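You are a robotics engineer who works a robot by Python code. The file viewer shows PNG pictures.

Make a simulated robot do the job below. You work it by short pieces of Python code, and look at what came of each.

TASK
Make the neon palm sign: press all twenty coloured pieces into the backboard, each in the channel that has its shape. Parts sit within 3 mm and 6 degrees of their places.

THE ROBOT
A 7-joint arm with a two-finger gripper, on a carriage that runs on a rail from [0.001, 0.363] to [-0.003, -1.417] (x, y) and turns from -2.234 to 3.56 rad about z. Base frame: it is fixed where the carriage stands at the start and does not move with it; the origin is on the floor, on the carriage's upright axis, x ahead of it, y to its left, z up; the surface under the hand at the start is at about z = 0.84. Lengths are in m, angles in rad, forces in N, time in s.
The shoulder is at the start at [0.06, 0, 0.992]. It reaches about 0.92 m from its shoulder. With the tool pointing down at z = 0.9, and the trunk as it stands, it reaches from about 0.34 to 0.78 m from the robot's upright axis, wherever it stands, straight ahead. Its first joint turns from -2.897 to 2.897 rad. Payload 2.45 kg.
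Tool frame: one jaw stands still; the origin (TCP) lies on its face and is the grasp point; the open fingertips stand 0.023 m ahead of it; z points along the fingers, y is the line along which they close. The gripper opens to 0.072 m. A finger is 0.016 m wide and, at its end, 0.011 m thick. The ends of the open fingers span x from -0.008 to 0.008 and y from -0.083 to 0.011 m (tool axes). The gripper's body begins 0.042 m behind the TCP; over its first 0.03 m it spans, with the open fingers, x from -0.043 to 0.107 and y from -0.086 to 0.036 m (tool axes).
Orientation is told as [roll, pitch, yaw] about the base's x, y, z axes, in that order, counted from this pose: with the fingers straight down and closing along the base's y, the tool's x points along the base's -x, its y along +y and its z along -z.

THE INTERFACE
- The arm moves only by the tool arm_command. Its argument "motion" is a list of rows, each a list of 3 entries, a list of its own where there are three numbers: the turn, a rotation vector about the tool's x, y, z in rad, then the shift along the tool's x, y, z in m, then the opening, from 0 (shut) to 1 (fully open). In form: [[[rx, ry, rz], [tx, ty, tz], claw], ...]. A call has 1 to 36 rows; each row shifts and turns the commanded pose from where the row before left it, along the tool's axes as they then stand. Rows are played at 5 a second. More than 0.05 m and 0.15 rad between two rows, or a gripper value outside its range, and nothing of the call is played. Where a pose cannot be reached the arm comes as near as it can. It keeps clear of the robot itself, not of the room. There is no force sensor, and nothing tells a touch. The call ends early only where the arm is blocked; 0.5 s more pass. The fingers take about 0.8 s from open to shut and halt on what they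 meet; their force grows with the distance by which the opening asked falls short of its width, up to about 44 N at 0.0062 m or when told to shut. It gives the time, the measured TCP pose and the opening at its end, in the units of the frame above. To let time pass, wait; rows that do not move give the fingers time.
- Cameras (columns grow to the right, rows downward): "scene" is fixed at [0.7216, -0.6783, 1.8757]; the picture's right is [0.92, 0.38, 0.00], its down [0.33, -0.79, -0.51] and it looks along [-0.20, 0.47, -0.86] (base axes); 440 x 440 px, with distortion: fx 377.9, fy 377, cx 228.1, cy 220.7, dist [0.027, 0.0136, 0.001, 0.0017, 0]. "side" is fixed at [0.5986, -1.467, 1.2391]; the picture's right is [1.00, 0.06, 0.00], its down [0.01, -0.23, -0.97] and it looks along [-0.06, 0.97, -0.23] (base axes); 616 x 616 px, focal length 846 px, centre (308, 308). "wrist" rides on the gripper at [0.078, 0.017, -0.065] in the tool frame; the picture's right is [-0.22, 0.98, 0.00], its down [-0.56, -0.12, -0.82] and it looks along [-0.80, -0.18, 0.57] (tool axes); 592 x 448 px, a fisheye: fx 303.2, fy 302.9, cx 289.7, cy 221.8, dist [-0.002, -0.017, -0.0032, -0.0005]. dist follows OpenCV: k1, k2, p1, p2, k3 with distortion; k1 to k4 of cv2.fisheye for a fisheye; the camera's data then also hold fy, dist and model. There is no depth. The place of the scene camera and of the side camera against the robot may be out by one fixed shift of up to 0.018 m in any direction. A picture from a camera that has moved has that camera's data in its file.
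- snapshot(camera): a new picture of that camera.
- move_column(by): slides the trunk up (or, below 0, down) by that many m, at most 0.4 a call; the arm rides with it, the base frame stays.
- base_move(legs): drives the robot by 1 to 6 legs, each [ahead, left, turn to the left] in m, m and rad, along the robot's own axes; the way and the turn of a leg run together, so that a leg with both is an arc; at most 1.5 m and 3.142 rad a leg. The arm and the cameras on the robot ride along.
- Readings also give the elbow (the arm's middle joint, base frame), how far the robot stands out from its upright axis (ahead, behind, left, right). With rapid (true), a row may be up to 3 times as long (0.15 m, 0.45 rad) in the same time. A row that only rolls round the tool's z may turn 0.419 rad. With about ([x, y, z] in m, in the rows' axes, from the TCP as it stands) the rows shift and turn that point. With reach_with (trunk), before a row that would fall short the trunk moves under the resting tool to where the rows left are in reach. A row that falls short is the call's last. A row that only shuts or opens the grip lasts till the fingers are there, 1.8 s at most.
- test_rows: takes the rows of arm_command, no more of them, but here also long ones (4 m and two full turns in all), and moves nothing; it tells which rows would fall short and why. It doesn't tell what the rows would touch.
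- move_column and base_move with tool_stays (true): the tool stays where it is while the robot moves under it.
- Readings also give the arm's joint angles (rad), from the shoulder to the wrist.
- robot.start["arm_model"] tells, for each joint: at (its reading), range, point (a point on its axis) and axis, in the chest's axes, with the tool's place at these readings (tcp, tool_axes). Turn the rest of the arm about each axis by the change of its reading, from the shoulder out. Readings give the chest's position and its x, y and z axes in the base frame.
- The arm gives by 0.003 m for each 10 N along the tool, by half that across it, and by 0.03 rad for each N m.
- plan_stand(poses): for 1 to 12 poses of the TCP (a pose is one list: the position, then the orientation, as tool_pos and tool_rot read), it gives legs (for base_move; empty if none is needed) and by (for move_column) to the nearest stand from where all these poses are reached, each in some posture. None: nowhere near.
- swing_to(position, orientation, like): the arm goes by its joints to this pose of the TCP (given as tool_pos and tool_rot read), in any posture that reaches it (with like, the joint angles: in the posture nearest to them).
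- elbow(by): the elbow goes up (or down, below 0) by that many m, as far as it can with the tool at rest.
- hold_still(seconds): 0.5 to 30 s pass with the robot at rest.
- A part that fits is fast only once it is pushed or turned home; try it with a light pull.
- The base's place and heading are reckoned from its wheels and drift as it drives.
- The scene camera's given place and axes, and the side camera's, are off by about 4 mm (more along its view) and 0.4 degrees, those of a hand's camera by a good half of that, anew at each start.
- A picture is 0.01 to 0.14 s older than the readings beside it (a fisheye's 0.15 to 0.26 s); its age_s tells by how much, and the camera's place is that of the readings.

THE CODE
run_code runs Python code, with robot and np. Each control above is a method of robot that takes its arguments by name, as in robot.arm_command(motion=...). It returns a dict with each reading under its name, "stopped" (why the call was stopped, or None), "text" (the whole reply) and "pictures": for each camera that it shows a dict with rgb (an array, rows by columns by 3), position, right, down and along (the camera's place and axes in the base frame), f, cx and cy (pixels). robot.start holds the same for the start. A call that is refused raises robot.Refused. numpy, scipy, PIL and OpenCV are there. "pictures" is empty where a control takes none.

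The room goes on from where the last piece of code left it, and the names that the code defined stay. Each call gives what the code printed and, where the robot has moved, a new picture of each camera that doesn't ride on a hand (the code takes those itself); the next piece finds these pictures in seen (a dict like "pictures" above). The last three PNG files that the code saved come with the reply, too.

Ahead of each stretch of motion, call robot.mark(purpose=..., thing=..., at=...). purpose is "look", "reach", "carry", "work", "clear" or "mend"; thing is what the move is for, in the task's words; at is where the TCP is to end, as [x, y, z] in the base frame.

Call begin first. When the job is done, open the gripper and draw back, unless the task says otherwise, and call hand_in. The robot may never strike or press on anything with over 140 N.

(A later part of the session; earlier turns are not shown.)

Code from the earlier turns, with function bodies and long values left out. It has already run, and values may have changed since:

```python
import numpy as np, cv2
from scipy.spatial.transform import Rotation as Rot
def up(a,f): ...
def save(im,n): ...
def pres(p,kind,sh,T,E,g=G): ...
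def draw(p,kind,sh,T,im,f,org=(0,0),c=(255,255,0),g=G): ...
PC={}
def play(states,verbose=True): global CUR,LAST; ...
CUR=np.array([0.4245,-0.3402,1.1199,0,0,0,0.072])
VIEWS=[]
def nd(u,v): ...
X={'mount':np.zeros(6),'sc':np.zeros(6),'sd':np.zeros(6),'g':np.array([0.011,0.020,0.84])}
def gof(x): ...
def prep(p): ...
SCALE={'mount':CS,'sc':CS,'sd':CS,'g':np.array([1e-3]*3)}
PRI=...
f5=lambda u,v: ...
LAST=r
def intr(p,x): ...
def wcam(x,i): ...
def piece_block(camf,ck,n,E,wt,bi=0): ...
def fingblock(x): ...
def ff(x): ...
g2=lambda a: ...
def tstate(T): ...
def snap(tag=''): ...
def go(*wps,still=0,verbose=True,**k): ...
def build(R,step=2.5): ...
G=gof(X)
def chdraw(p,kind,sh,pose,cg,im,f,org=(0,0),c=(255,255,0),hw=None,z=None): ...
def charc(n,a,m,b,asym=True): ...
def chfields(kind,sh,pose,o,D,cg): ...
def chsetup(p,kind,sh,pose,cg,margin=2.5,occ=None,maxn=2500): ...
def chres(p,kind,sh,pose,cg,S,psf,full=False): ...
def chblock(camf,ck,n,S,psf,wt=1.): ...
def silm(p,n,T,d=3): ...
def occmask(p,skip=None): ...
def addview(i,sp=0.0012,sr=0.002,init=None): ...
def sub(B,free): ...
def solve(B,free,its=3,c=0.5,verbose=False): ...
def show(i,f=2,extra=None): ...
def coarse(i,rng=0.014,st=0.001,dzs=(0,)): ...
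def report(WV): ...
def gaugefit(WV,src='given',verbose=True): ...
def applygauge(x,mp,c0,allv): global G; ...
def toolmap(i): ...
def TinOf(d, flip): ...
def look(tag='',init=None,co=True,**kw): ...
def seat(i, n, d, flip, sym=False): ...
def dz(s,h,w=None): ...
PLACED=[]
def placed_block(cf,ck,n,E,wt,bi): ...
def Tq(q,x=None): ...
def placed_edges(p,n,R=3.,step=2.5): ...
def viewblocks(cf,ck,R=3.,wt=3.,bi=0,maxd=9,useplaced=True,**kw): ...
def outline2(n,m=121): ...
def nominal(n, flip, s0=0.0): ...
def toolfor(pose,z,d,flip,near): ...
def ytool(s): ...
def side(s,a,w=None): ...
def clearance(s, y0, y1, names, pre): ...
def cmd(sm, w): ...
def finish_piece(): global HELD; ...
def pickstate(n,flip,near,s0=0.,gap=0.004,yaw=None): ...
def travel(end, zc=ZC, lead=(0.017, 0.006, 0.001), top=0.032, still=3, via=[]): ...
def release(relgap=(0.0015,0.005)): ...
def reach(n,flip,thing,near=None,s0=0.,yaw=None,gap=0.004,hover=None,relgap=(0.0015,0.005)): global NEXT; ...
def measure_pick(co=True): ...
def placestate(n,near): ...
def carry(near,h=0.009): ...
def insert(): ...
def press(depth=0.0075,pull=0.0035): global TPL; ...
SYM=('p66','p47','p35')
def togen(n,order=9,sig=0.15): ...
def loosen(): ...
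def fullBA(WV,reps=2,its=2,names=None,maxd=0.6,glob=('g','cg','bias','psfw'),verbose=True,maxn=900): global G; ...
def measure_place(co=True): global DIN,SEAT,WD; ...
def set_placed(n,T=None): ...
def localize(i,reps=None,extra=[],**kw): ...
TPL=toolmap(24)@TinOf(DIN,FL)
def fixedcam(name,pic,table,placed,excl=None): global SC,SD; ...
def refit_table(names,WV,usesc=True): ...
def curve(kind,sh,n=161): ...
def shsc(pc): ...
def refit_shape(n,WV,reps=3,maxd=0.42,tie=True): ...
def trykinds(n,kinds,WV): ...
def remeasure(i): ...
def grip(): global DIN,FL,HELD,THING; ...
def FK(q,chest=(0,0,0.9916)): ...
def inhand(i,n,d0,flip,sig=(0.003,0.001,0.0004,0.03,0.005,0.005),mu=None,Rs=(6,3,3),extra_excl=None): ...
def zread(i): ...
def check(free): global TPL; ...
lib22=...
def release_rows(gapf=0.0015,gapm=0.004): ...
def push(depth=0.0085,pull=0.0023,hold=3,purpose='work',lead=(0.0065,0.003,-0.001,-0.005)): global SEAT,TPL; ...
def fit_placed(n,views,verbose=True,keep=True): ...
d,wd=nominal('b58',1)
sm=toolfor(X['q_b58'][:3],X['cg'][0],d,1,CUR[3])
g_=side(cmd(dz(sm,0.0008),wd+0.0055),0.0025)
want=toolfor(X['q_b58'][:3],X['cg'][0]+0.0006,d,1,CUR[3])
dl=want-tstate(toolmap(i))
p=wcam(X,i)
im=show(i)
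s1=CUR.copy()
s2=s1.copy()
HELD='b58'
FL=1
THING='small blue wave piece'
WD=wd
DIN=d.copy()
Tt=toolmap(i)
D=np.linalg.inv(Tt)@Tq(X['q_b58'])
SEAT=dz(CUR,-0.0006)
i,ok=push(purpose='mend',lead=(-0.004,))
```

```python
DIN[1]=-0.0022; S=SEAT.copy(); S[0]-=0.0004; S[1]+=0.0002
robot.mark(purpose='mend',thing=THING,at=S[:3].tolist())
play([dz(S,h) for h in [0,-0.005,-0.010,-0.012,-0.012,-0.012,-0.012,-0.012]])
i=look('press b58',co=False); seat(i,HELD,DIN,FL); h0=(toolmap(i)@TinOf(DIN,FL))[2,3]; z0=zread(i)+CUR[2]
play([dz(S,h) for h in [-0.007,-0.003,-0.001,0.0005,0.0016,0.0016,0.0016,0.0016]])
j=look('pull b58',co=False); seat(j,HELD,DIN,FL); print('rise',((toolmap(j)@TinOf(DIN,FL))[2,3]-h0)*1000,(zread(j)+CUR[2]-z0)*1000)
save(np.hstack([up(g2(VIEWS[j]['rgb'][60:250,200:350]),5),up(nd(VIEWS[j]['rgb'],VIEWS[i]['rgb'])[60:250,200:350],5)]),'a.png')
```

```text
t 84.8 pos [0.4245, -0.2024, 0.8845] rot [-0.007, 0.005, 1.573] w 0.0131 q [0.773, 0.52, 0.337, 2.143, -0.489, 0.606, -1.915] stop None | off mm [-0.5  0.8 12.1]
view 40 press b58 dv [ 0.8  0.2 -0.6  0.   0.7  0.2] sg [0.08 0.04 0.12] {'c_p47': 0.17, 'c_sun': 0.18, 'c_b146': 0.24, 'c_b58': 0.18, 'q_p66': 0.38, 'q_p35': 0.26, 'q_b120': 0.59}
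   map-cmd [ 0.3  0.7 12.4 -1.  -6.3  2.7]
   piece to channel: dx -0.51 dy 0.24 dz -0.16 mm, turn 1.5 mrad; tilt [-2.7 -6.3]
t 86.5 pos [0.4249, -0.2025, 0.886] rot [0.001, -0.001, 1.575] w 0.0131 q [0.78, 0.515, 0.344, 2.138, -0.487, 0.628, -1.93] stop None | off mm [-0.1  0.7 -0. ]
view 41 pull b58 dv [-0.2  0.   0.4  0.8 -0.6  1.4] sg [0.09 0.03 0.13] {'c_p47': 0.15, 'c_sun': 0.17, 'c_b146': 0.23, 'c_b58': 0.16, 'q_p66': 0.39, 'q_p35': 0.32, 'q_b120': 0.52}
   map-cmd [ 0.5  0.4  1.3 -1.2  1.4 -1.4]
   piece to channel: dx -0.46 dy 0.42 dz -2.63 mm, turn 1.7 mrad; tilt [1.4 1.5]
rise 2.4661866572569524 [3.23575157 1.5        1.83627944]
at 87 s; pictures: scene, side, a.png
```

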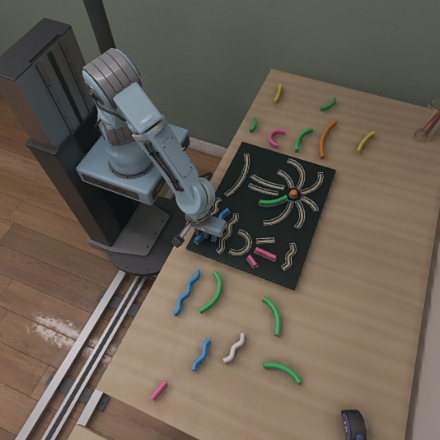

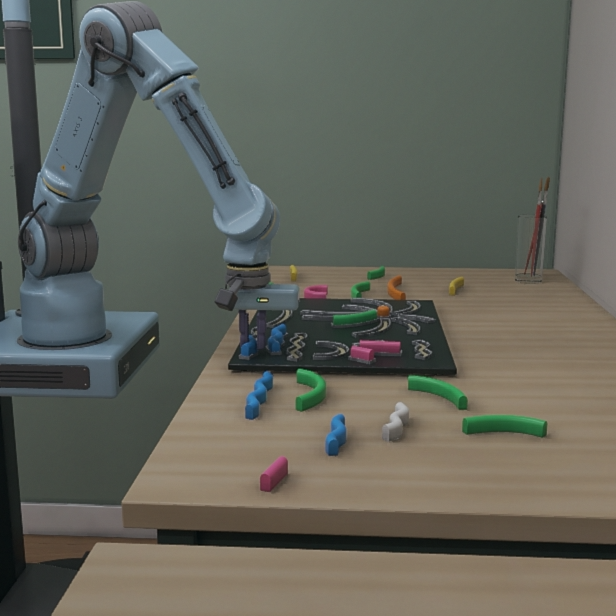

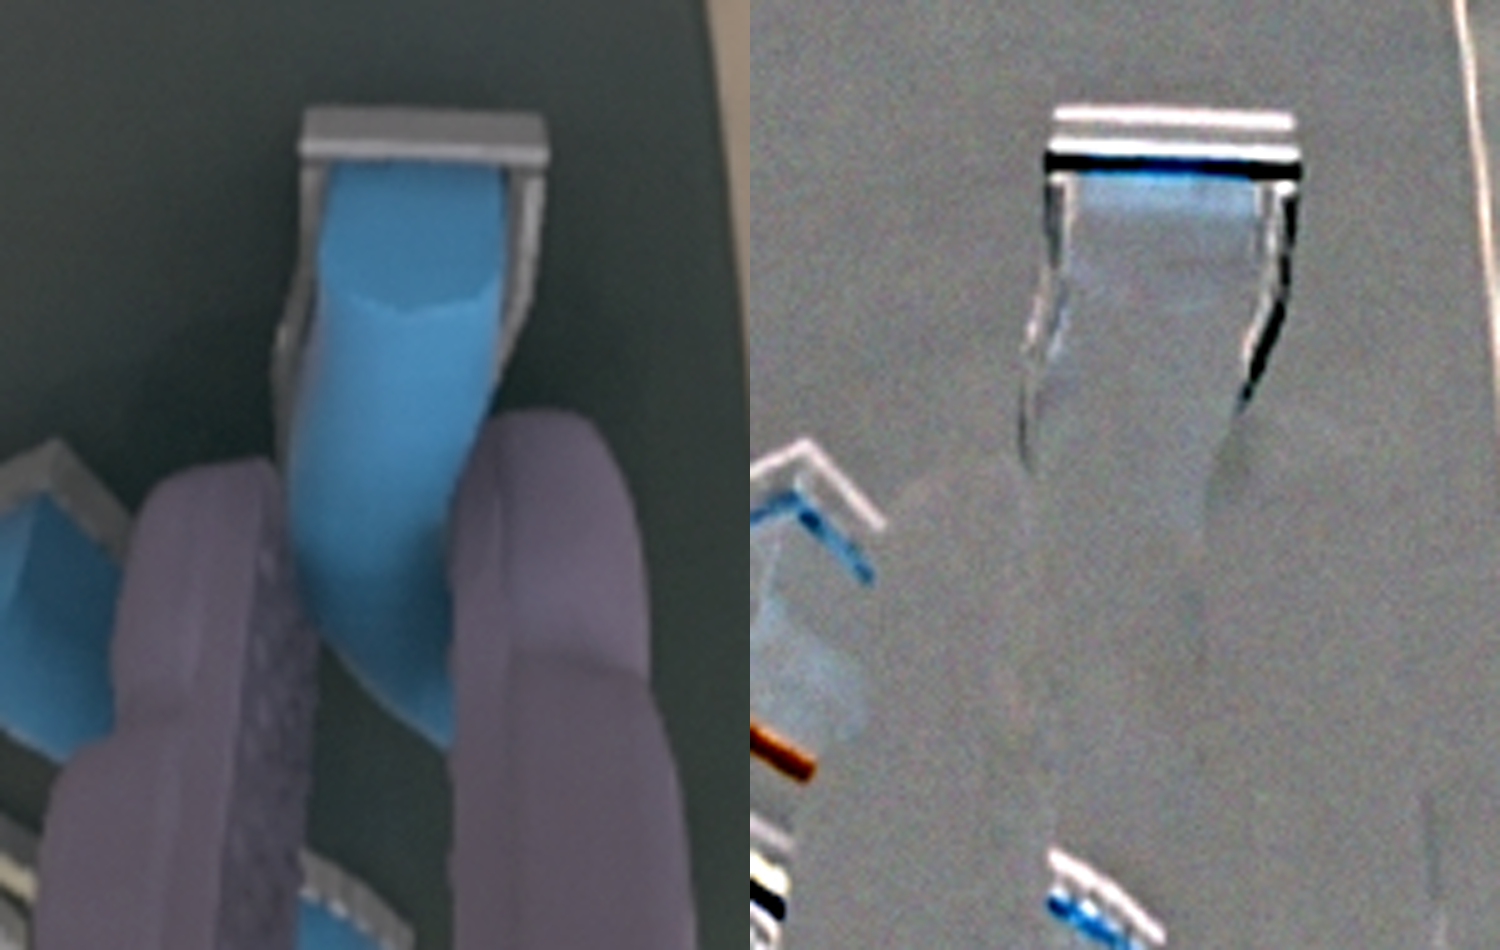

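```python
rows=[]
for a_,b_ in ((31,32),(32,34),(34,35),(27,28),(37,38),(38,40)):
    rows.append(up(nd(VIEWS[b_]['rgb'],VIEWS[a_]['rgb'])[0:260,190:350],3))
save(np.vstack([np.hstack(rows[:3]),np.hstack(rows[3:])]),'a.png')
for j in list(range(7,12))+[14,15,16,19,20,23,24,27,28]+list(range(31,42)):
    v=VIEWS[j]; r=v['read']; ts=tstate(toolmap(j)); fk=tstate(FK(r['joint angles'],r['chest position']))
    print(j,v['tag'].ljust(15),'cmd z %.1f'%((v['cur'][2]-0.88)*1000),'vis',((ts[:3]-[0,0,0.88])*1000).round(1),(ts[3:]*1000).round(1),'FK',((fk[:3]-[0,0,0.88])*1000).round(1),(fk[3:]*1000).round(1),r['grip_width'])
```

```text
7 hover ch p66    cmd z 30.0 vis [ 634.  -179.8   31.2] [-68.6  -1.5  -0.8] FK [ 632.3 -178.7   29.7] [-67.3   2.2   1. ] 0.0107
8 low p66         cmd z 9.9 vis [ 628.4 -185.9   10.3] [-78.6  -0.7  -0.2] FK [ 627.  -185.6    8.6] [-76.7   2.   -0.3] 0.0107
9 seat p66        cmd z 1.7 vis [ 629.1 -185.     3.6] [-79.1  -1.4   2.2] FK [ 628.1 -184.3    2. ] [-74.5   0.1   2.8] 0.0107
10 press p66       cmd z -3.8 vis [ 628.9 -185.1    3.5] [-79.4  -1.9   2. ] FK [ 628.5 -185.2    1.9] [-74.4   0.    2.8] 0.0107
11 pull p66        cmd z 6.2 vis [ 628.6 -185.     3.7] [-78.6  -0.3   3. ] FK [ 628.4 -185.     4.6] [-75.2   2.1   1.2] 0.0107
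14 over dot        cmd z 12.8 vis [637.   56.5  13.4] [297.3   2.5  -0.4] FK [636.3  55.6  13.5] [300.9   5.5   0.6] 0.0187
15 in dot          cmd z 0.9 vis [636.1  56.6   4.6] [296.6  -0.8  -1.6] FK [634.9  55.9   4.2] [300.6   1.5   0.8] 0.0187
16 pull dot        cmd z 7.4 vis [636.3  56.3   5. ] [297.2  -1.   -1.8] FK [634.9  56.3   4.5] [302.1   2.6  -0.5] 0.0186
19 over p35        cmd z 12.6 vis [ 603.3 -223.8   12.6] [-617.8   -1.8   -0.1] FK [ 602.4 -223.7   12.5] [-615.1    0.1    0.8] 0.0109
20 pull p35        cmd z 8.1 vis [ 604.  -223.5    5.4] [-618.5   -1.8    1.9] FK [ 603.2 -223.     5.2] [-616.5    0.8    2.2] 0.0109
23 over g4         cmd z 12.0 vis [590.   -5.   13.1] [624.2   1.7  -3.1] FK [588.8  -4.8  13.1] [627.6   3.2  -1.7] 0.0113
24 pull g4         cmd z 6.4 vis [588.3  -4.7   4.8] [626.4  -4.   -3.7] FK [587.4  -5.    5. ] [627.2  -3.1  -2.3] 0.0113
27 over b58        cmd z 13.4 vis [ 425.4 -201.    14.3] [1655.7   -1.1   -0.3] FK [ 423.8 -199.9   14. ] [1656.3   -2.5    0.4] 0.0132
28 pull b58        cmd z 7.8 vis [ 424.7 -201.     6.2] [1662.3   -0.9    4.5] FK [ 423.1 -200.7    8.8] [1664.8   -3.     1.9] 0.0132
31 over b120       cmd z 12.9 vis [ 459.2 -148.    15.2] [1592.6   -5.5    3.3] FK [ 457.4 -147.6   14.8] [1592.6   -4.9    2.4] 0.0131
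32 press b120      cmd z -6.7 vis [ 460.  -147.9    4.8] [1596.2   -9.     1.5] FK [ 459.  -148.7    4.1] [1595.8   -8.2    1.8] 0.0131
33 pull b120       cmd z 6.3 vis [ 460.2 -148.4    8. ] [1593.3   -5.2    2.2] FK [ 458.6 -149.3    6.6] [1593.6   -3.4    3.1] 0.0131
34 press b120      cmd z -6.7 vis [ 460.1 -148.3    4.4] [1594.8  -11.7    3.1] FK [ 458.2 -148.     3. ] [1596.3   -9.5    2.6] 0.0131
35 pull b120       cmd z 4.5 vis [ 460.2 -148.2    4.6] [1593.5   -4.6    3.7] FK [ 458.8 -147.7    3.8] [1595.2   -3.4    3. ] 0.0131
36 regrip b58      cmd z 4.1 vis [ 422.1 -202.2    4.7] [1562.6    3.8    3.6] FK [ 420.9 -201.7    4.4] [1563.2    1.9    5.4] 0.0204
37 regripped b58   cmd z 4.5 vis [ 424.6 -202.6    5.2] [1573.4   -2.7    0. ] FK [ 423.7 -201.1    4.6] [1574.4   -3.2    0. ] 0.0135
38 press b58       cmd z -4.6 vis [ 424.8 -202.5    5.1] [1572.3   -6.6    0.1] FK [ 423.3 -201.1    3.7] [1572.9   -4.2    1.1] 0.0131
39 pull b58        cmd z 6.7 vis [ 425.5 -202.6    6.6] [1573.1    0.8    1.6] FK [ 424.8 -203.1    5. ] [1574.5    4.2    0.9] 0.0131
40 press b58       cmd z -7.6 vis [ 425.3 -202.5    4.8] [1573.6   -6.3    2.7] FK [ 423.5 -202.5    3.2] [1573.3   -4.4    1.6] 0.0131
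41 pull b58        cmd z 6.0 vis [ 425.5 -202.8    7.3] [1573.4    1.4   -1.4] FK [ 423.8 -202.8    5. ] [1573.8    2.9   -2.6] 0.0131
at 87 s; pictures: a.png
```

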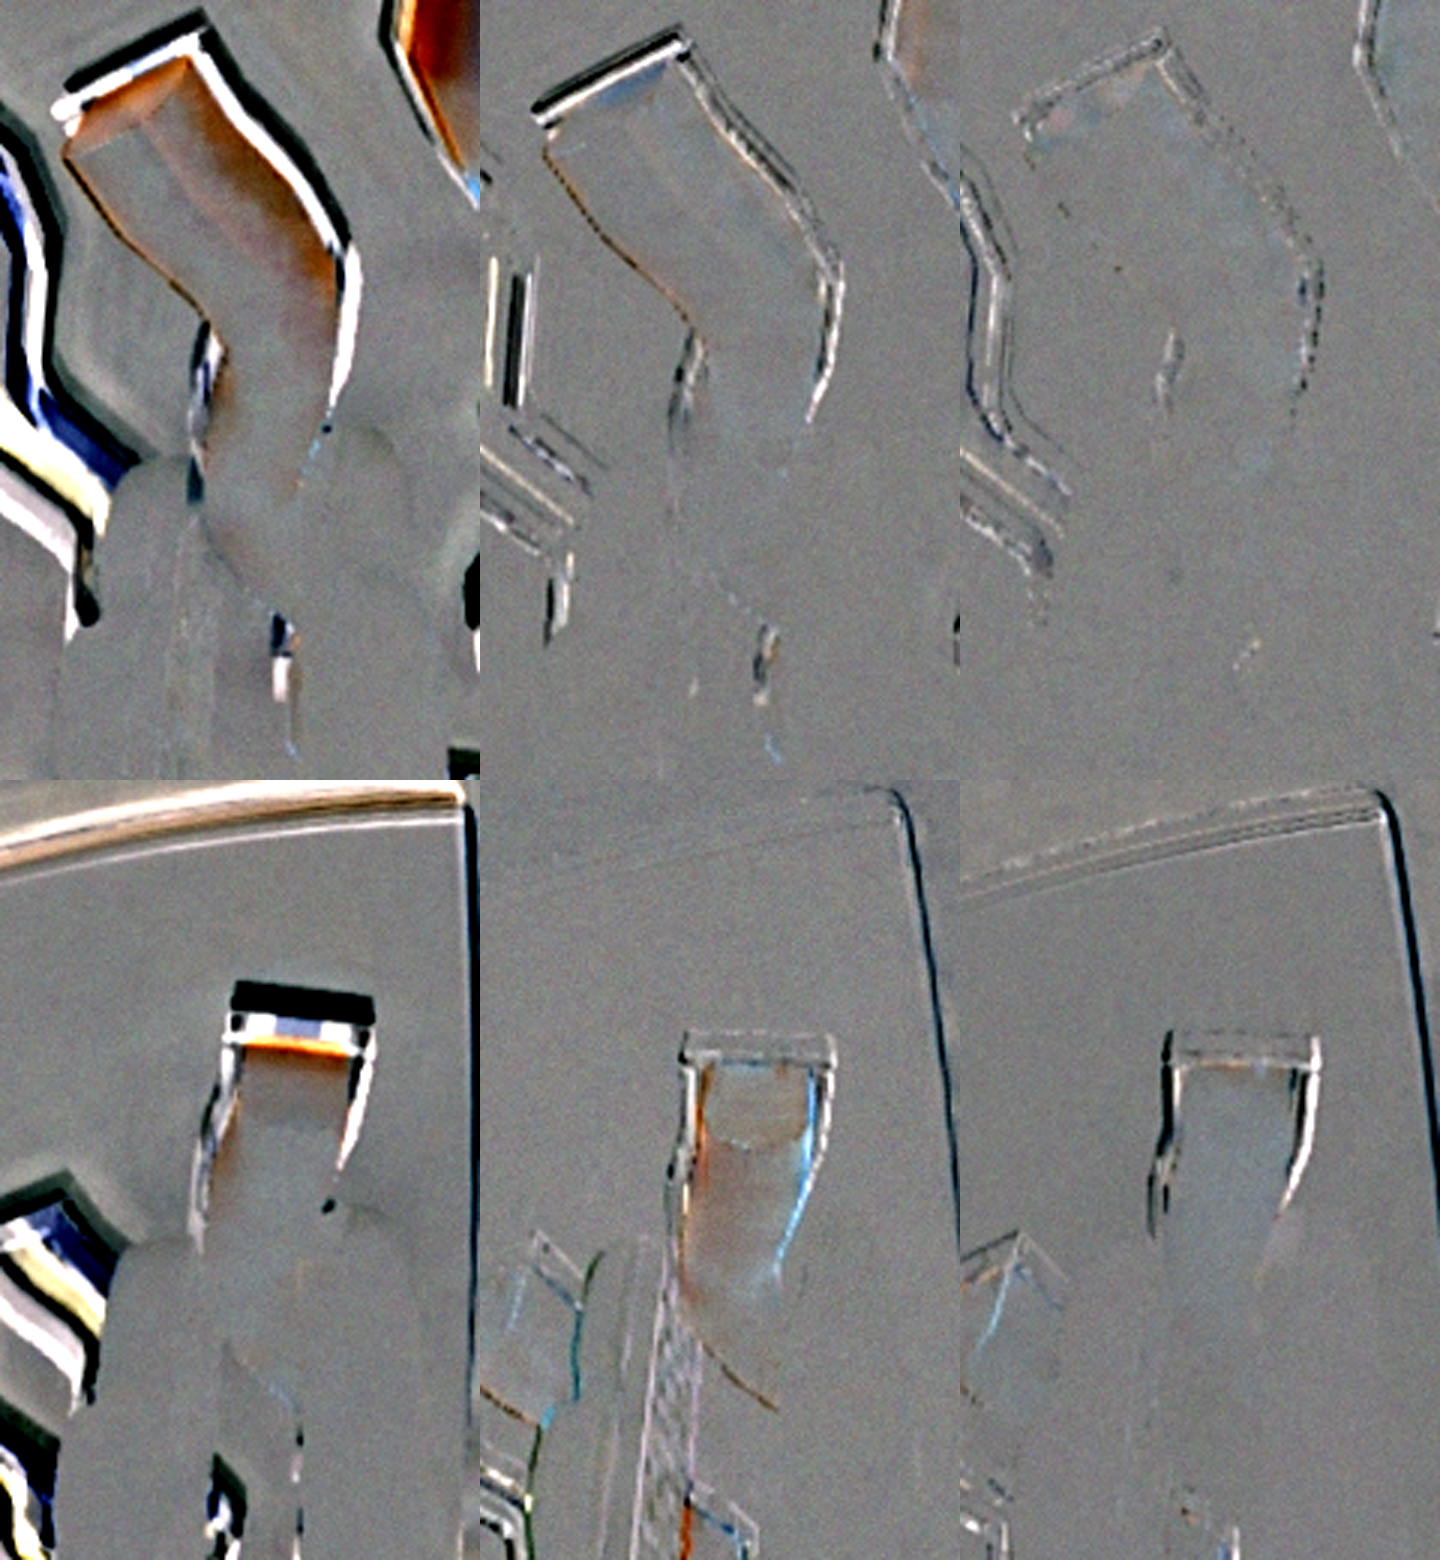

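```python
robot.mark(purpose='mend',thing=THING,at=S[:3].tolist())
C=S.copy(); C[2]=0.8840
play([dz(C,h) for h in [0,-0.005,-0.008,-0.008,-0.008,-0.008,-0.005,-0.002,-0.001,-0.001,-0.001]],verbose=False)
def quick(tag):
    import io,contextlib
    with contextlib.redirect_stdout(io.StringIO()): j=look(tag,init=X['v%d'%(len(VIEWS)-1)],co=False)
    ts=tstate(toolmap(j)); print(j,'cmd %.1f'%((CUR[2]-0.88)*1000),'vis',((ts[:3]-[0,0,0.88])*1000).round(2),(ts[3:]*1000).round(1),'read',((zread(j)+CUR[2]-0.88)*1000).round(1),'chest',LAST['chest position'][2]); return ts[2]
z0=quick('step')
for h in (0.0,0.0006,0.0012,0.0018):
    play([dz(C,h)]*3,verbose=False); z=quick('step')
    if z-z0>0.0008: break
```

```text
42 cmd 3.0 vis [ 425.44 -202.8     4.9 ] [1570.9    1.     1.9] read [4.3 2.9 3.1] chest 0.9909
43 cmd 4.0 vis [ 425.54 -202.49    4.95] [1572.8    2.     2. ] read [4.5 2.9 3.1] chest 0.9909
44 cmd 4.6 vis [ 425.19 -201.87    5.15] [1572.9   -0.2    1.6] read [4.8 4.2 3. ] chest 0.9909
45 cmd 5.2 vis [ 425.22 -201.89    5.2 ] [1572.6   -0.1    0.3] read [4.7 4.2 3.1] chest 0.9909
46 cmd 5.8 vis [ 425.28 -201.89    6.07] [1573.    -1.1    0. ] read [6.6 6.  3.9] chest 0.9909
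at 92 s; pictures: scene, side
```

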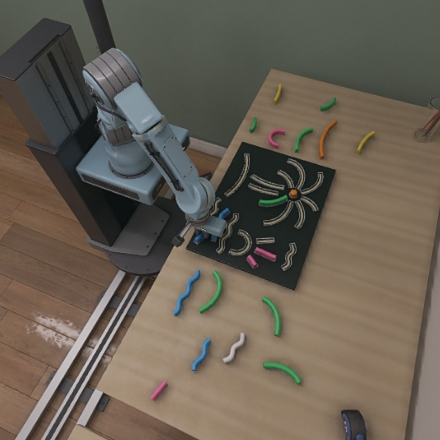

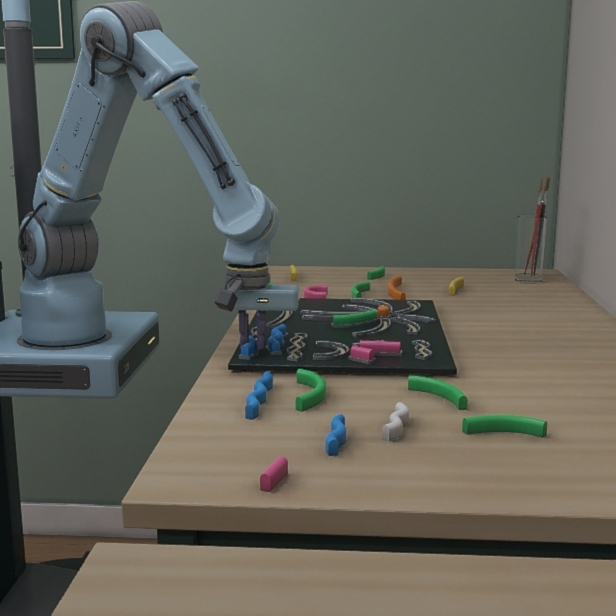

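```python
C[0]-=0.0003; C[1]-=0.0002
robot.mark(purpose='mend',thing=THING,at=C[:3].tolist())
play([dz(C,h) for h in [0.007,0.013,0.015,0.011,0.006,0.002,-0.002,-0.006,-0.008,-0.008,-0.008]],verbose=False); z0=quick('step')
play([dz(C,h) for h in [-0.005,-0.002,0,0.0006,0.0006,0.0006]],verbose=False); z=quick('step')
for h in (0.0012,0.0018):
    play([dz(C,h)]*3,verbose=False); z=quick('step')
    if z-z0>0.0008: break
```

```text
47 cmd -4.0 vis [ 424.79 -202.51    4.95] [1573.4   -4.4    1.6] read [4.8 4.5 4.5] chest 0.9927
48 cmd 4.6 vis [ 424.87 -202.53    5.04] [1573.    -1.2    1.4] read [5.7 4.5 3.6] chest 0.9914
49 cmd 5.2 vis [ 424.89 -202.55    5.  ] [1573.1   -1.     1.2] read [5.7 4.5 3.2] chest 0.9914
50 cmd 5.8 vis [ 424.92 -202.51    4.96] [1572.5   -1.     1.1] read [5.7 4.5 3.6] chest 0.9914
at 97 s; pictures: scene, side
```

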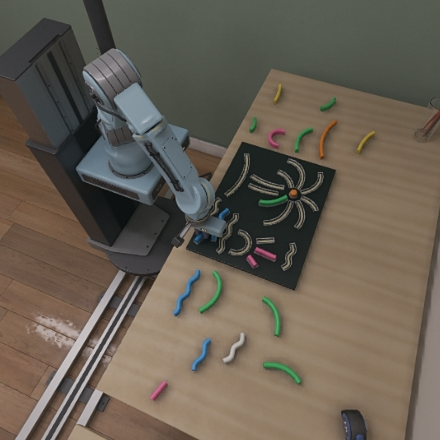

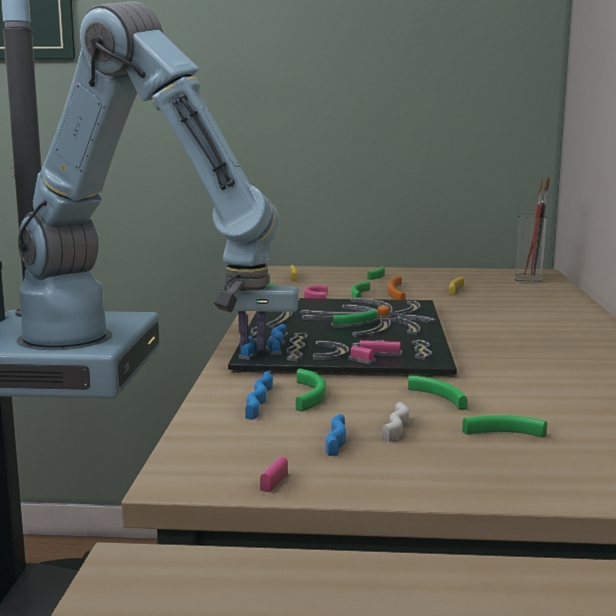

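```python
TPL=toolmap(50)@TinOf(DIN,FL); print('latched b58 offset',(TPL[:2,3]-X['c_b58'][:2])*1000)
SEAT=dz(C,0.0002); release()
d,wd=nominal('b120',1); sm=toolfor(X['q_b120'][:3],X['cg'][0],d,1,CUR[3]); print(clearance(sm,0.003,wd+0.003,['b58'],'q_'))
OFF=np.array([0.0003,0.001,0.0015])
g_=side(cmd(dz(sm,0.0005),wd+0.008),0.003)
robot.mark(purpose='mend',thing='middle blue wave piece',at=g_[:3].tolist())
play(travel(g_,zc=0.918,top=0.022,lead=(0.012,0.004,0.001)))
i=look('regrip b120'); fit_placed('b58',[i]); fit_placed('b120',[i])
want=toolfor(X['q_b120'][:3],X['cg'][0]+0.0003,d,1,CUR[3]); dl=want-tstate(toolmap(i)); print((dl*1000).round(1))
def showp(i,f=2):
    p=wcam(X,i); im=show(i,f)
    for n in p['placed']: draw(p,PC[n]['kind'],X['s_'+n],Tq(X['q_'+n]),im,f,g=G,c=(255,0,255))
    return im
save(showp(i),'a.png')
```

```text
latched b58 offset [-0.02867748 -0.24166684]
[(24.3, 'b58'), (45.9, 'b58')]
t 100.2 pos [0.4568, -0.1492, 0.8861] rot [-0.002, 0.002, 1.574] w 0.0216 q [0.632, 0.527, 0.347, 2.119, -0.499, 0.632, -1.773] stop None | off mm [-0.5 -0.2  2.5]
view 51 regrip b120 dv [ 1.5 -0.3  0.2 -0.4 -1.7  1.2] sg [0.04 0.03 0.04] {'c_p47': 0.15, 'c_sun': 0.17, 'c_b146': 0.21, 'c_b88': 0.22, 'q_p66': 0.54, 'q_b120': 0.53, 'q_b58': 0.5}
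   map-cmd [ 0.2  0.1  2.3  1.  -2.8  1.5]
   seated b58 off [-0.04 -0.13 -3.25  0.75  1.45] +- [0.08 0.34 3.81 0.52 8.05] bias [0.2] [(110, 0.2)]
   seated b120 off [ 0.44 -0.38  2.43  0.49  3.05] +- [0.1  0.29 2.71 0.34 5.31] bias [0.24] [(123, 0.29)]
[ 3.   0.9 -1.  -1.7  2.8 -1.5]
at 100 s; pictures: scene, side, a.png
```

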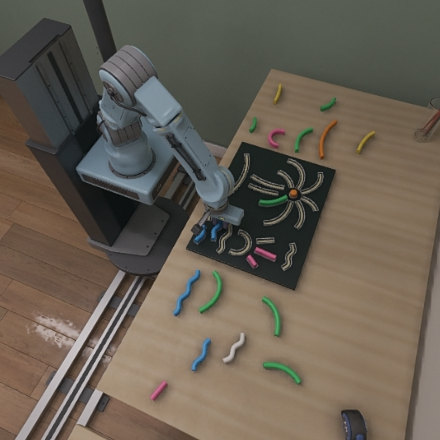

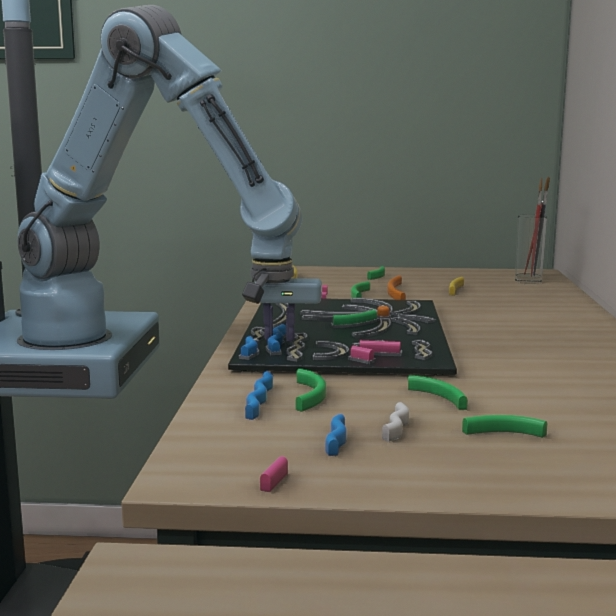

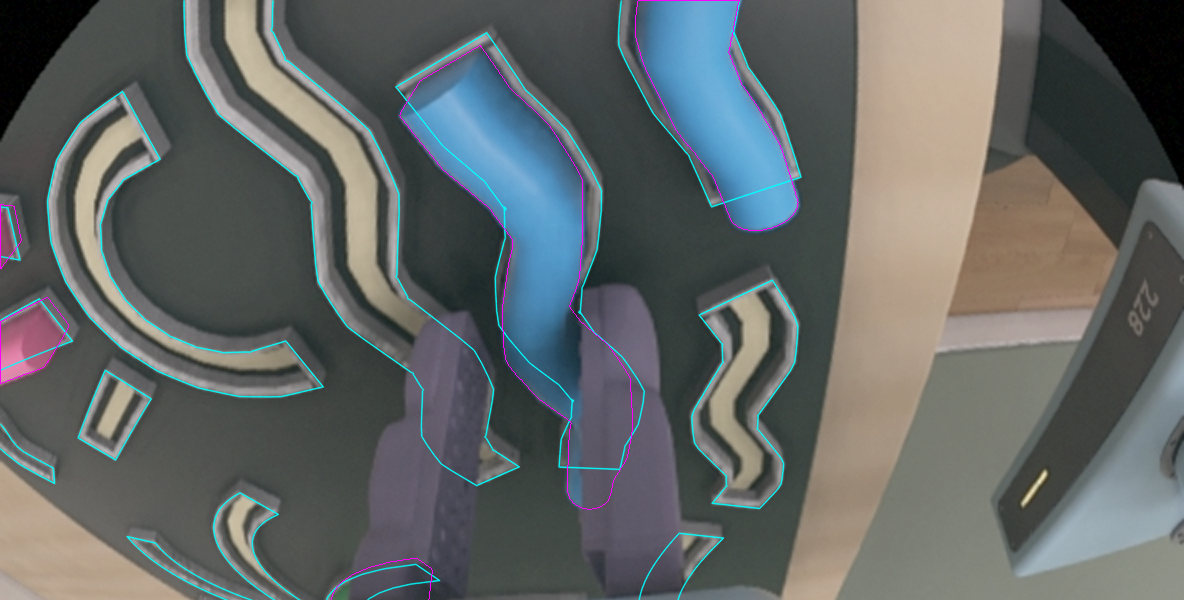

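```python
s1=CUR.copy(); s1[:4]+=dl[:4]; s1[2]+=0.0005; s1[6]=wd+0.004; s2=s1.copy(); s2[6]=0
play([s1,s2,s2]); PLACED.remove('b120'); HELD='b120'; FL=1; THING='middle blue wave piece'; WD=wd; DIN=d.copy()
z0=quick('regripped b120'); i=len(VIEWS)-1; Tt=toolmap(i); C=CUR.copy()
play([dz(C,0.0016)]*3,verbose=False); z=quick('step')
```

```text
t 101.3 pos [0.4584, -0.1472, 0.8841] rot [-0.001, 0.002, 1.57] w 0.0135 q [0.623, 0.532, 0.344, 2.112, -0.501, 0.635, -1.765] stop None | off mm [-1.9  0.9  1. ]
52 cmd 3.1 vis [ 459.99 -148.06    5.05] [1566.9   -1.9    0.7] read [5.6 4.1 3.6] chest 0.9914
53 cmd 4.7 vis [ 460.03 -148.08    5.07] [1567.6   -1.5    0.8] read [5.6 4.1 3.6] chest 0.9914
at 102 s; pictures: scene, side
```

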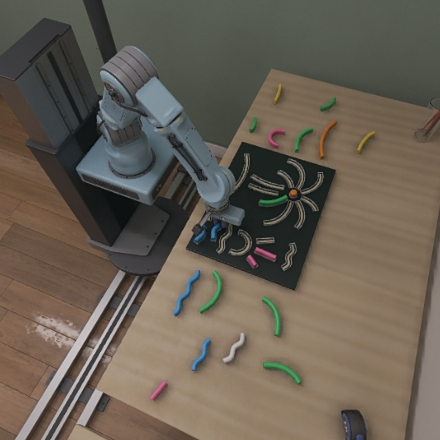

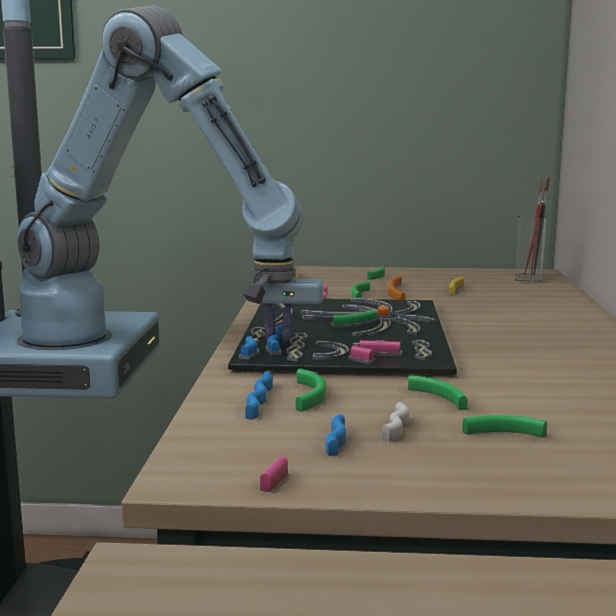

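```python
for h in (0.0022,0.0028,0.0034,0.004,0.0048):
    play([dz(C,h)]*3,verbose=False); z=quick('step'); zr=(zread(len(VIEWS)-1)+CUR[2]).mean()
    if z-z0>0.0005: break
```

```text
54 cmd 5.3 vis [ 460.03 -148.06    5.05] [1567.9   -1.4    1.2] read [5.6 4.1 4. ] chest 0.9914
55 cmd 5.9 vis [ 460.05 -148.05    5.07] [1567.8   -1.3    1.3] read [5.6 4.1 4. ] chest 0.9914
56 cmd 6.5 vis [ 460.06 -148.05    5.05] [1567.8   -1.2    1.3] read [5.6 4.1 3.6] chest 0.9914
57 cmd 7.1 vis [ 460.06 -148.05    5.07] [1568.    -1.1    1.2] read [5.6 4.1 3.6] chest 0.9914
58 cmd 7.9 vis [ 460.52 -147.63    7.37] [1565.9    1.8    4. ] read [7.9 7.2 5.7] chest 0.9914
at 106 s; pictures: scene, side
```

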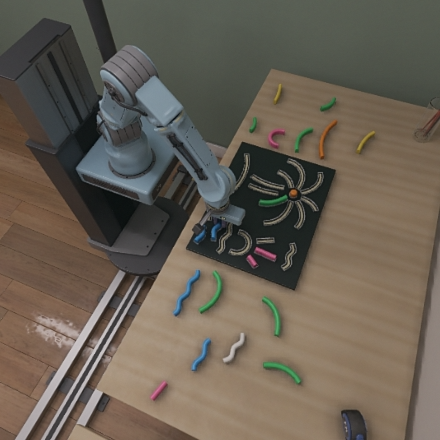

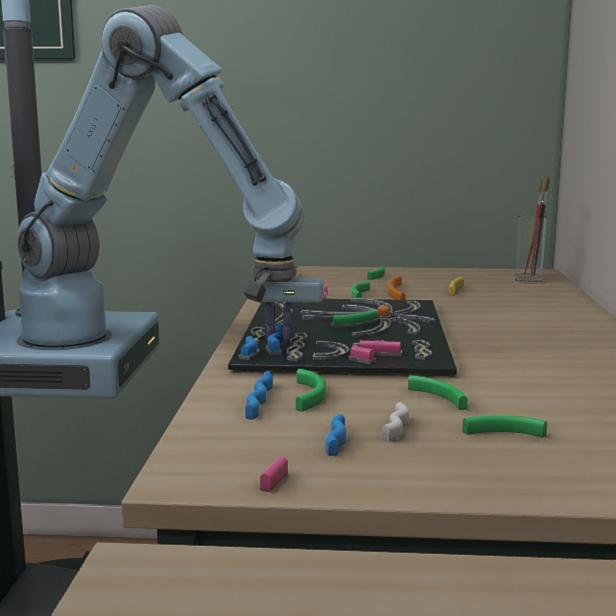

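```python
C[0]-=0.0006; C[2]=0.8833
robot.mark(purpose='mend',thing=THING,at=C[:3].tolist())
play([dz(C,h) for h in [0.010,0.013,0.009,0.004,-0.001,-0.005,-0.008,-0.008,-0.008]],verbose=False); z0=quick('step')
play([dz(C,h) for h in [-0.004,0,0.002,0.002,0.002]],verbose=False); z=quick('step')
```

```text
59 cmd -4.7 vis [ 459.95 -147.7     4.68] [1564.8   -6.6    2.5] read [4.3 5.  2.8] chest 0.9919
60 cmd 5.3 vis [ 460.03 -148.01    4.85] [1565.    -4.2    2.9] read [4.5 5.2 4.1] chest 0.9921
at 109 s; pictures: scene, side
```

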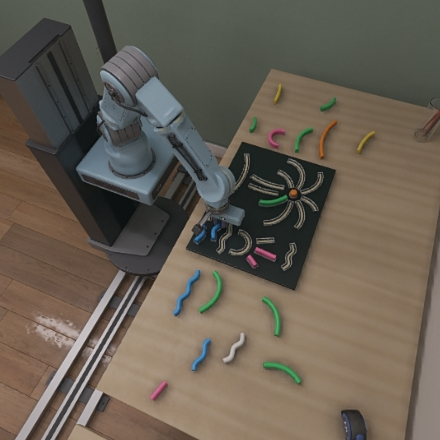

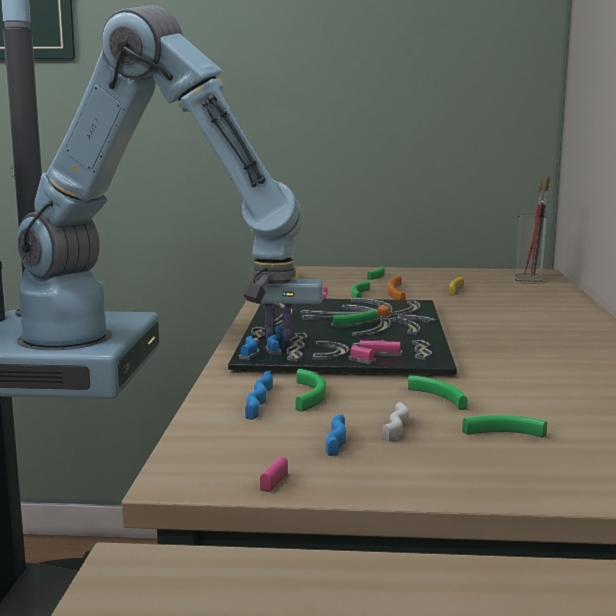

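```python
lib23=r'''
def push(depth=0.008,pull=0.0018,hold=3,purpose='work',lead=(0.0065,0.003,-0.001,-0.005)):
    global SEAT,TPL
    S=SEAT; robot.mark(purpose=purpose,thing=THING,at=S[:3].tolist())
    play([dz(S,h) for h in list(lead)+[-depth]*hold])
    i=look('press '+HELD,co=False); seat(i,HELD,DIN,FL,sym=HELD in SYM); T0=toolmap(i)@TinOf(DIN,FL); h0=T0[2,3]-X['cg'][0]; z0=zread(i)+CUR[2]
    if h0>0.0016: print('   NOT DOWN',h0); return i,False
    SEAT=S=dz(S,h0)
    play([dz(S,h) for h in [-0.003,0.0003,pull,pull,pull]])
    j=look('pull '+HELD,init=X['v%d'%i],co=False); TPL=toolmap(j)@TinOf(DIN,FL)
    mv=TPL[:3,3]-T0[:3,3]; rr=zread(j)+CUR[2]-z0; ok=mv[2]<0.0006 and rr.mean()<0.0011
    print('   FAST' if ok else '   NOT FAST?','depth %.2f'%(h0*1000),'moved',(mv*1000).round(2),'read rise',(rr*1000).round(1)); return j,ok
def release_rows(gapf=0.0015,gapm=0.004):
    w=max(LAST['grip_width']+0.001,WD)+gapf+gapm; s=SEAT.copy(); s[6]=0; s=dz(s,-0.0003)
    return [s,dz(s,0,w),side(dz(s,0.002),gapf,w)]
'''
open('lib23.py','w').write(lib23); exec(lib23)
TPL=Tq(X['q_b120']); SEAT=dz(C,0.0); OFF=np.array([0.0006,0.0012,0.001])
reach('b146',1,'long blue wave piece')
i=measure_pick(); save(showp(i),'a.png')
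```

```text
b146 pick [ 0.4599 -0.3799  0.8709  1.5205  0.      0.    ] clear [(60.6, 'g1'), (32.0, 'g1')]
t 112.6 pos [0.4548, -0.3804, 0.8694] rot [0.001, -0.002, 1.521] w 0.0251 q [0.974, 0.764, 0.316, 1.663, -0.55, 0.89, -2.265] stop None | off mm [-0.5  0.5 -0.5]
view 61 at b146 dv [ 0.3  0.6  0.9  4.4 -2.  -2.1] sg [0.06 0.05 0.11] {'p_g1': 0.31, 'p_g2': 0.23, 'p_b146': 0.62}
   map-cmd [ 1.8  0.4 -0.1 -1.  -2.8  5.7]
   in tool: map [-0.9 -5.  28.9 -0.3 -2.8 -5.7] seen [-1.3 -4.8 29.  -1.8 -2.9 -5.5] (133, 0.27, 0.1) wanted [-0.  -2.4 30.   0.7  0.   0. ]
   shift [2.6 1.  1.  2.5 0.  0. ]
at 113 s; pictures: scene, side, a.png
```

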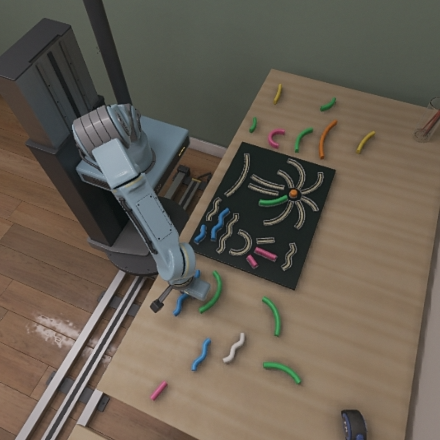

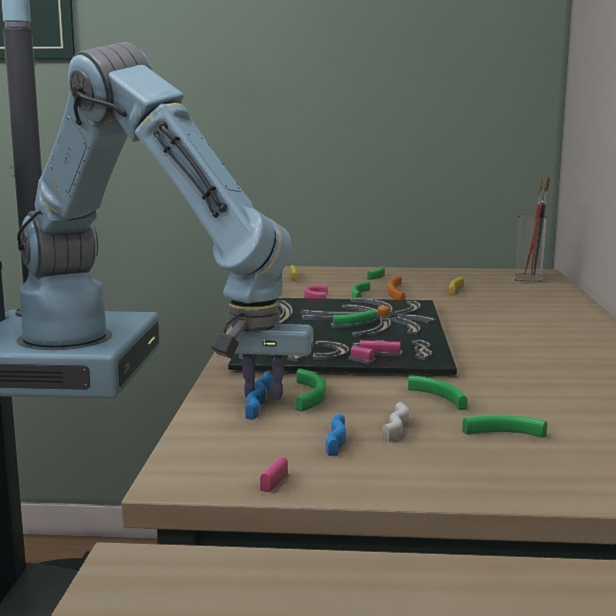

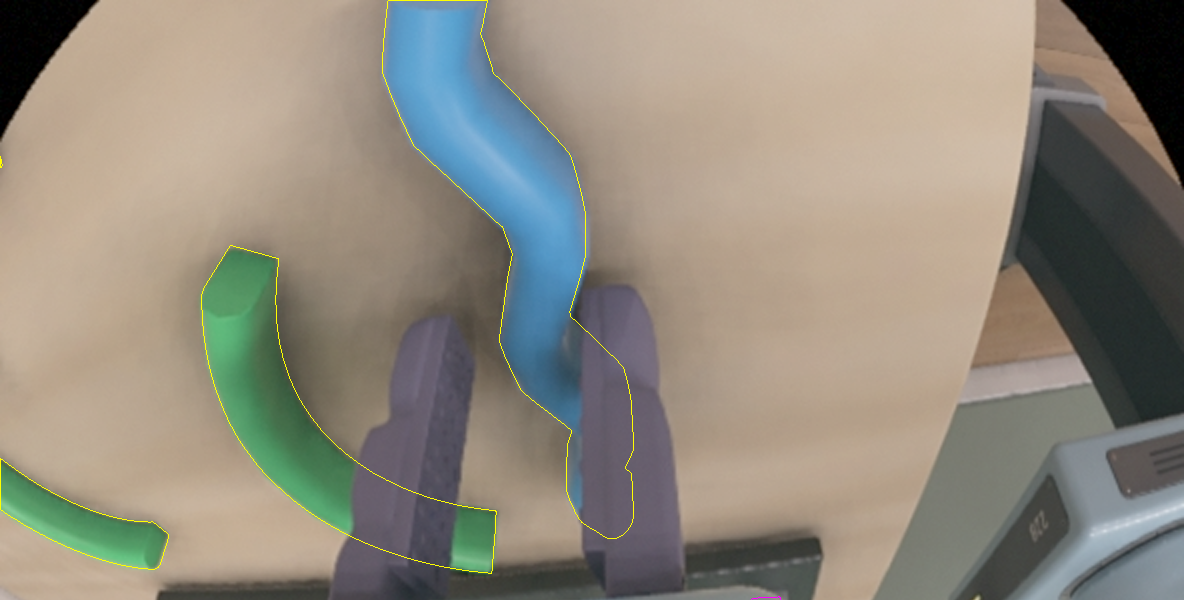

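```python
i=grip(); im1=show(i)
carry(1.57); i=measure_place(); save(np.vstack([im1,showp(i)]),'a.png')
```

```text
t 113.7 pos [0.4571, -0.3791, 0.8705] rot [0.001, -0.002, 1.521] w 0.0126 q [0.97, 0.761, 0.318, 1.663, -0.55, 0.894, -2.264] stop None | off mm [-0.1  0.7 -0.5]
view 62 gripped b146 dv [ 1.1  0.8  0.5  1.7  0.6 -0.8] sg [0.12 0.05 0.23] {'p_g1': 0.26, 'p_g2': 0.19}
   map-cmd [ 1.2  0.9  1.1 -1.3 -1.9  2.3]
   held [-0.44 -2.59 31.07 15.1  -0.62  0.02] +- [0.19 0.13 0.25 2.77 3.86 3.58] (107, 0.35, 0.19) hz 31.08
b146 place [ 0.4938 -0.1632  0.8857  1.5863  0.      0.    ] clear [(8.1, 'b120'), (30.9, 'b120')]
t 116.5 pos [0.493, -0.1649, 0.8943] rot [-0.001, -0.001, 1.587] w 0.0126 q [0.635, 0.576, 0.361, 1.974, -0.52, 0.75, -1.847] stop None | off mm [-0.2 -0.5  0.6]
view 63 over b146 dv [ 1.8 -0.9  1.  -3.2 -1.1 -0.2] sg [0.06 0.03 0.03] {'c_p47': 0.15, 'c_g5': 0.17, 'c_sun': 0.16, 'c_b146': 0.22, 'c_b88': 0.2, 'c_wh': 0.2, 'q_p66': 0.56, 'q_p35': 0.58, 'q_b58': 0.33, 'q_b120': 1.46}
   map-cmd [ 1.  -0.2  1.1 -0.8 -1.2 -1.4]
   held [-0.39 -2.52 31.   14.94 -0.98  0.8 ] (188, 0.3, 0.49) change [ 0.06  0.06 -0.06 -0.16 -0.37  0.78]
   piece to channel: dx -0.39 dy 1.43 dz -9.19 mm, turn 0.7 mrad; tilt [ 0.9 -0.3]
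at 116 s; pictures: scene, side, a.png
```

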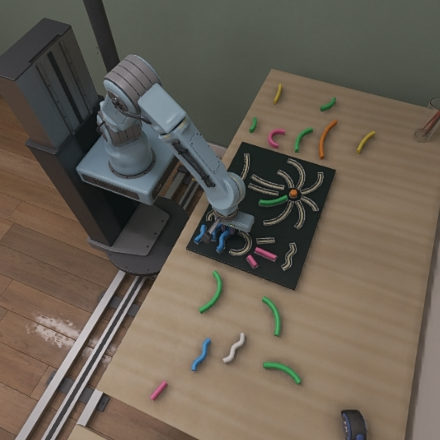

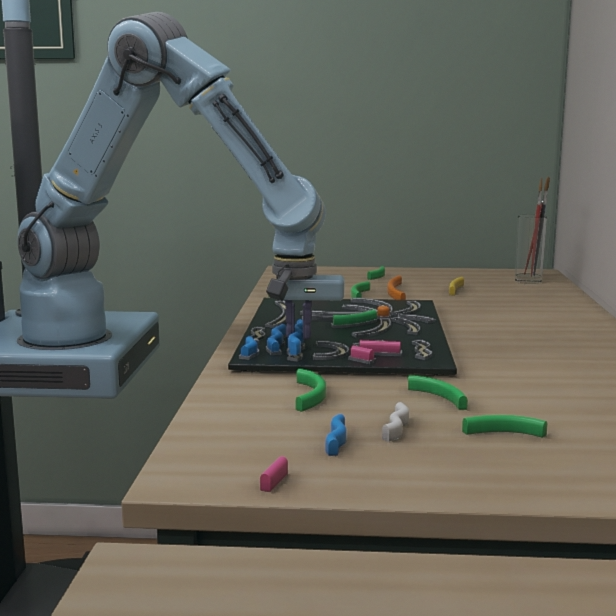

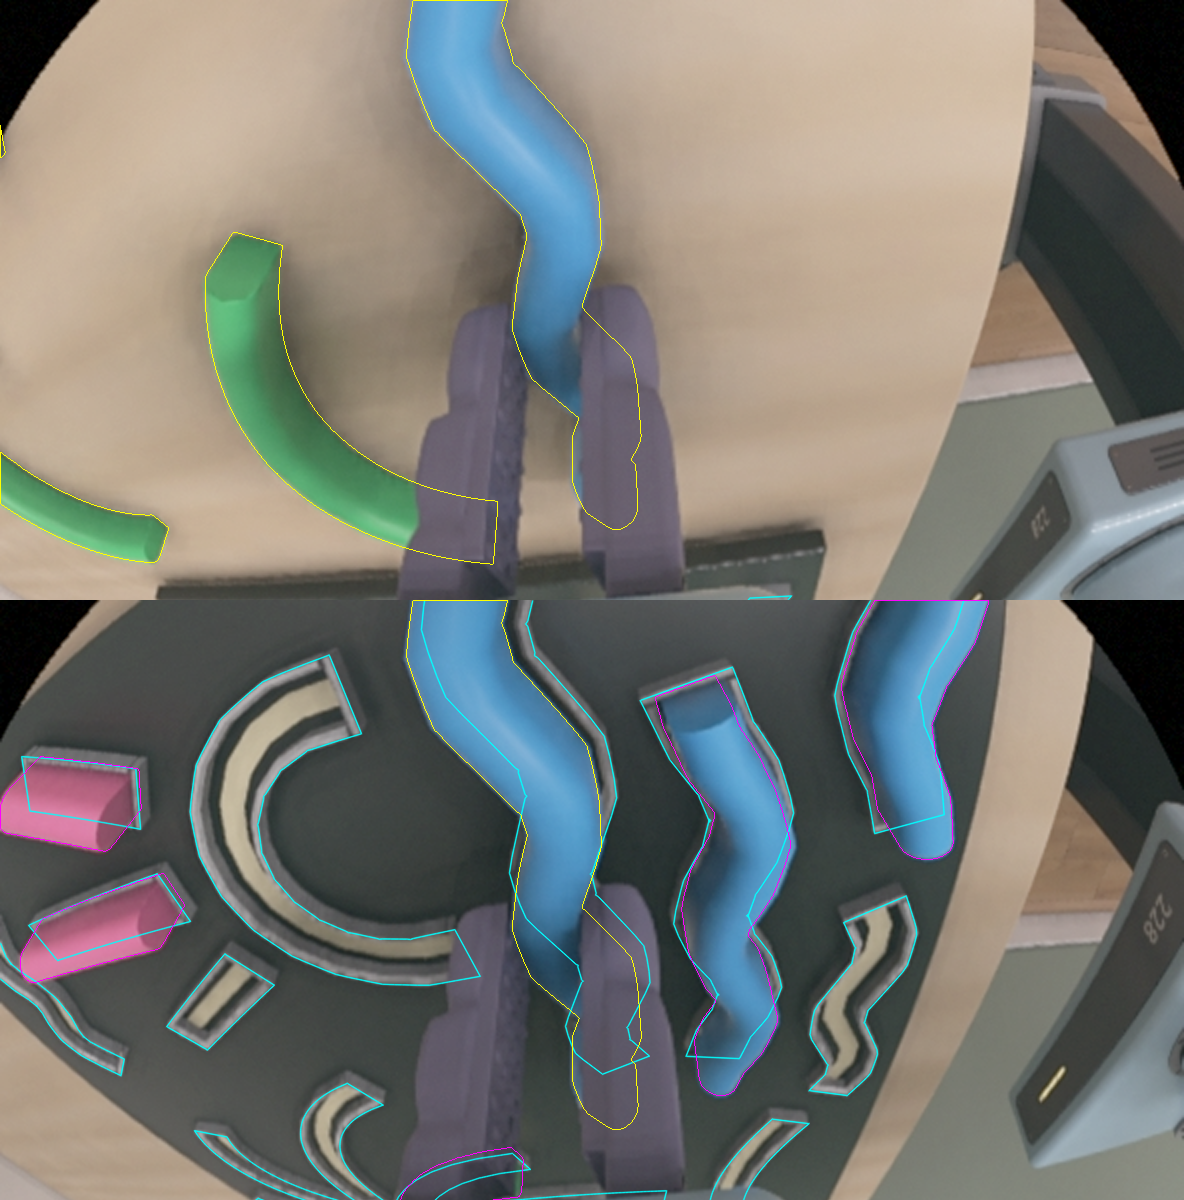

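```python
for n in ('b120','b58','p35','p66'): fit_placed(n,[63])
print(localize(63)[1]); SEAT=seat(63,HELD,DIN,FL)
i,ok=push(); save(showp(i),'a.png')
for n in ('b120','b58','p35','p66'): fit_placed(n,[63,i-1,i])
```

```text
seated b120 off [ 0.16 -0.68 -8.93  1.16  1.58] +- [0.08 0.33 1.51 0.31 2.92] bias [0.1] [(141, 0.34)]
   seated b58 off [ 0.04 -0.21 -2.31  0.65 -1.62] +- [0.32 0.46 7.1  0.59 7.7 ] bias [0.27] [(62, 0.12)]
   seated p35 off [ -0.3    0.19 -13.74   1.04   2.07] +- [ 0.85  0.38 13.39  0.72  8.92] bias [0.19] [(35, 0.1)]
   seated p66 off [-0.08 -0.02 -5.52  0.78  3.02] +- [0.49 0.23 5.81 0.37 5.85] bias [0.19] [(64, 0.12)]
{'c_p47': 0.14, 'c_g5': 0.17, 'c_sun': 0.17, 'c_b146': 0.22, 'c_b88': 0.2, 'c_wh': 0.2, 'q_p66': 0.39, 'q_p35': 0.36, 'q_b58': 0.37, 'q_b120': 0.49}
   piece to channel: dx -0.40 dy 1.43 dz -9.14 mm, turn 0.5 mrad; tilt [ 1.4 -0.6]
t 117.9 pos [0.4918, -0.1626, 0.8848] rot [-0.003, -0.001, 1.587] w 0.0126 q [0.625, 0.595, 0.353, 1.981, -0.524, 0.721, -1.826] stop None | off mm [-1.1  0.4  8.3]
view 64 press b146 dv [ 0.6  0.7  0.3 -2.3 -1.6  1.5] sg [0.05 0.03 0.03] {'c_p47': 0.15, 'c_sun': 0.16, 'c_b146': 0.19, 'c_b88': 0.21, 'c_wh': 0.18, 'q_p66': 0.31, 'q_p35': 0.2, 'q_b58': 0.36, 'q_b120': 0.43}
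   map-cmd [ 1.2  0.1  8.8 -1.2 -4.1 -2.9]
   piece to channel: dx -0.25 dy -0.37 dz 0.26 mm, turn 0.6 mrad; tilt [ 2.4 -3.2]
t 119.0 pos [0.4918, -0.1627, 0.885] rot [0.001, -0.003, 1.585] w 0.0126 q [0.627, 0.592, 0.354, 1.984, -0.522, 0.723, -1.826] stop None | off mm [-1.1  0.3 -1.1]
view 65 pull b146 dv [ 0.6  0.7  0.2 -2.7 -1.6  1.2] sg [0.05 0.03 0.03] {'c_p47': 0.16, 'c_sun': 0.16, 'c_b146': 0.18, 'c_b88': 0.21, 'c_wh': 0.19, 'q_p66': 0.32, 'q_p35': 0.19, 'q_b58': 0.34, 'q_b120': 0.43}
   map-cmd [ 1.2  0.1 -0.6 -1.1 -2.4 -3.6]
   FAST depth -0.26 moved [-0.01 -0.01  0.13] read rise [ 0.1  0.2 -0. ]
   seated b120 off [ 0.19 -0.73 -8.55  1.15  0.39] +- [0.05 0.18 0.89 0.16 1.54] bias [0.08] [(142, 0.37), (137, 0.4), (135, 0.33)]
   seated b58 off [ 0.03 -0.19 -1.85  0.47 -1.06] +- [0.25 0.32 6.02 0.44 6.6 ] bias [0.32] [(56, 0.12), (49, 0.13), (55, 0.1)]
   seated p35 off [ -0.11   0.22 -14.38   0.77   2.36] +- [ 0.71  0.29 11.76  0.54  8.45] bias [0.2] [(35, 0.14), (31, 0.11), (31, 0.12)]
   seated p66 off [ 0.06  0.   -5.78  0.68  1.51] +- [0.45 0.19 4.83 0.31 5.86] bias [0.19] [(64, 0.14), (54, 0.13), (53, 0.12)]
at 119 s; pictures: scene, side, a.png
```

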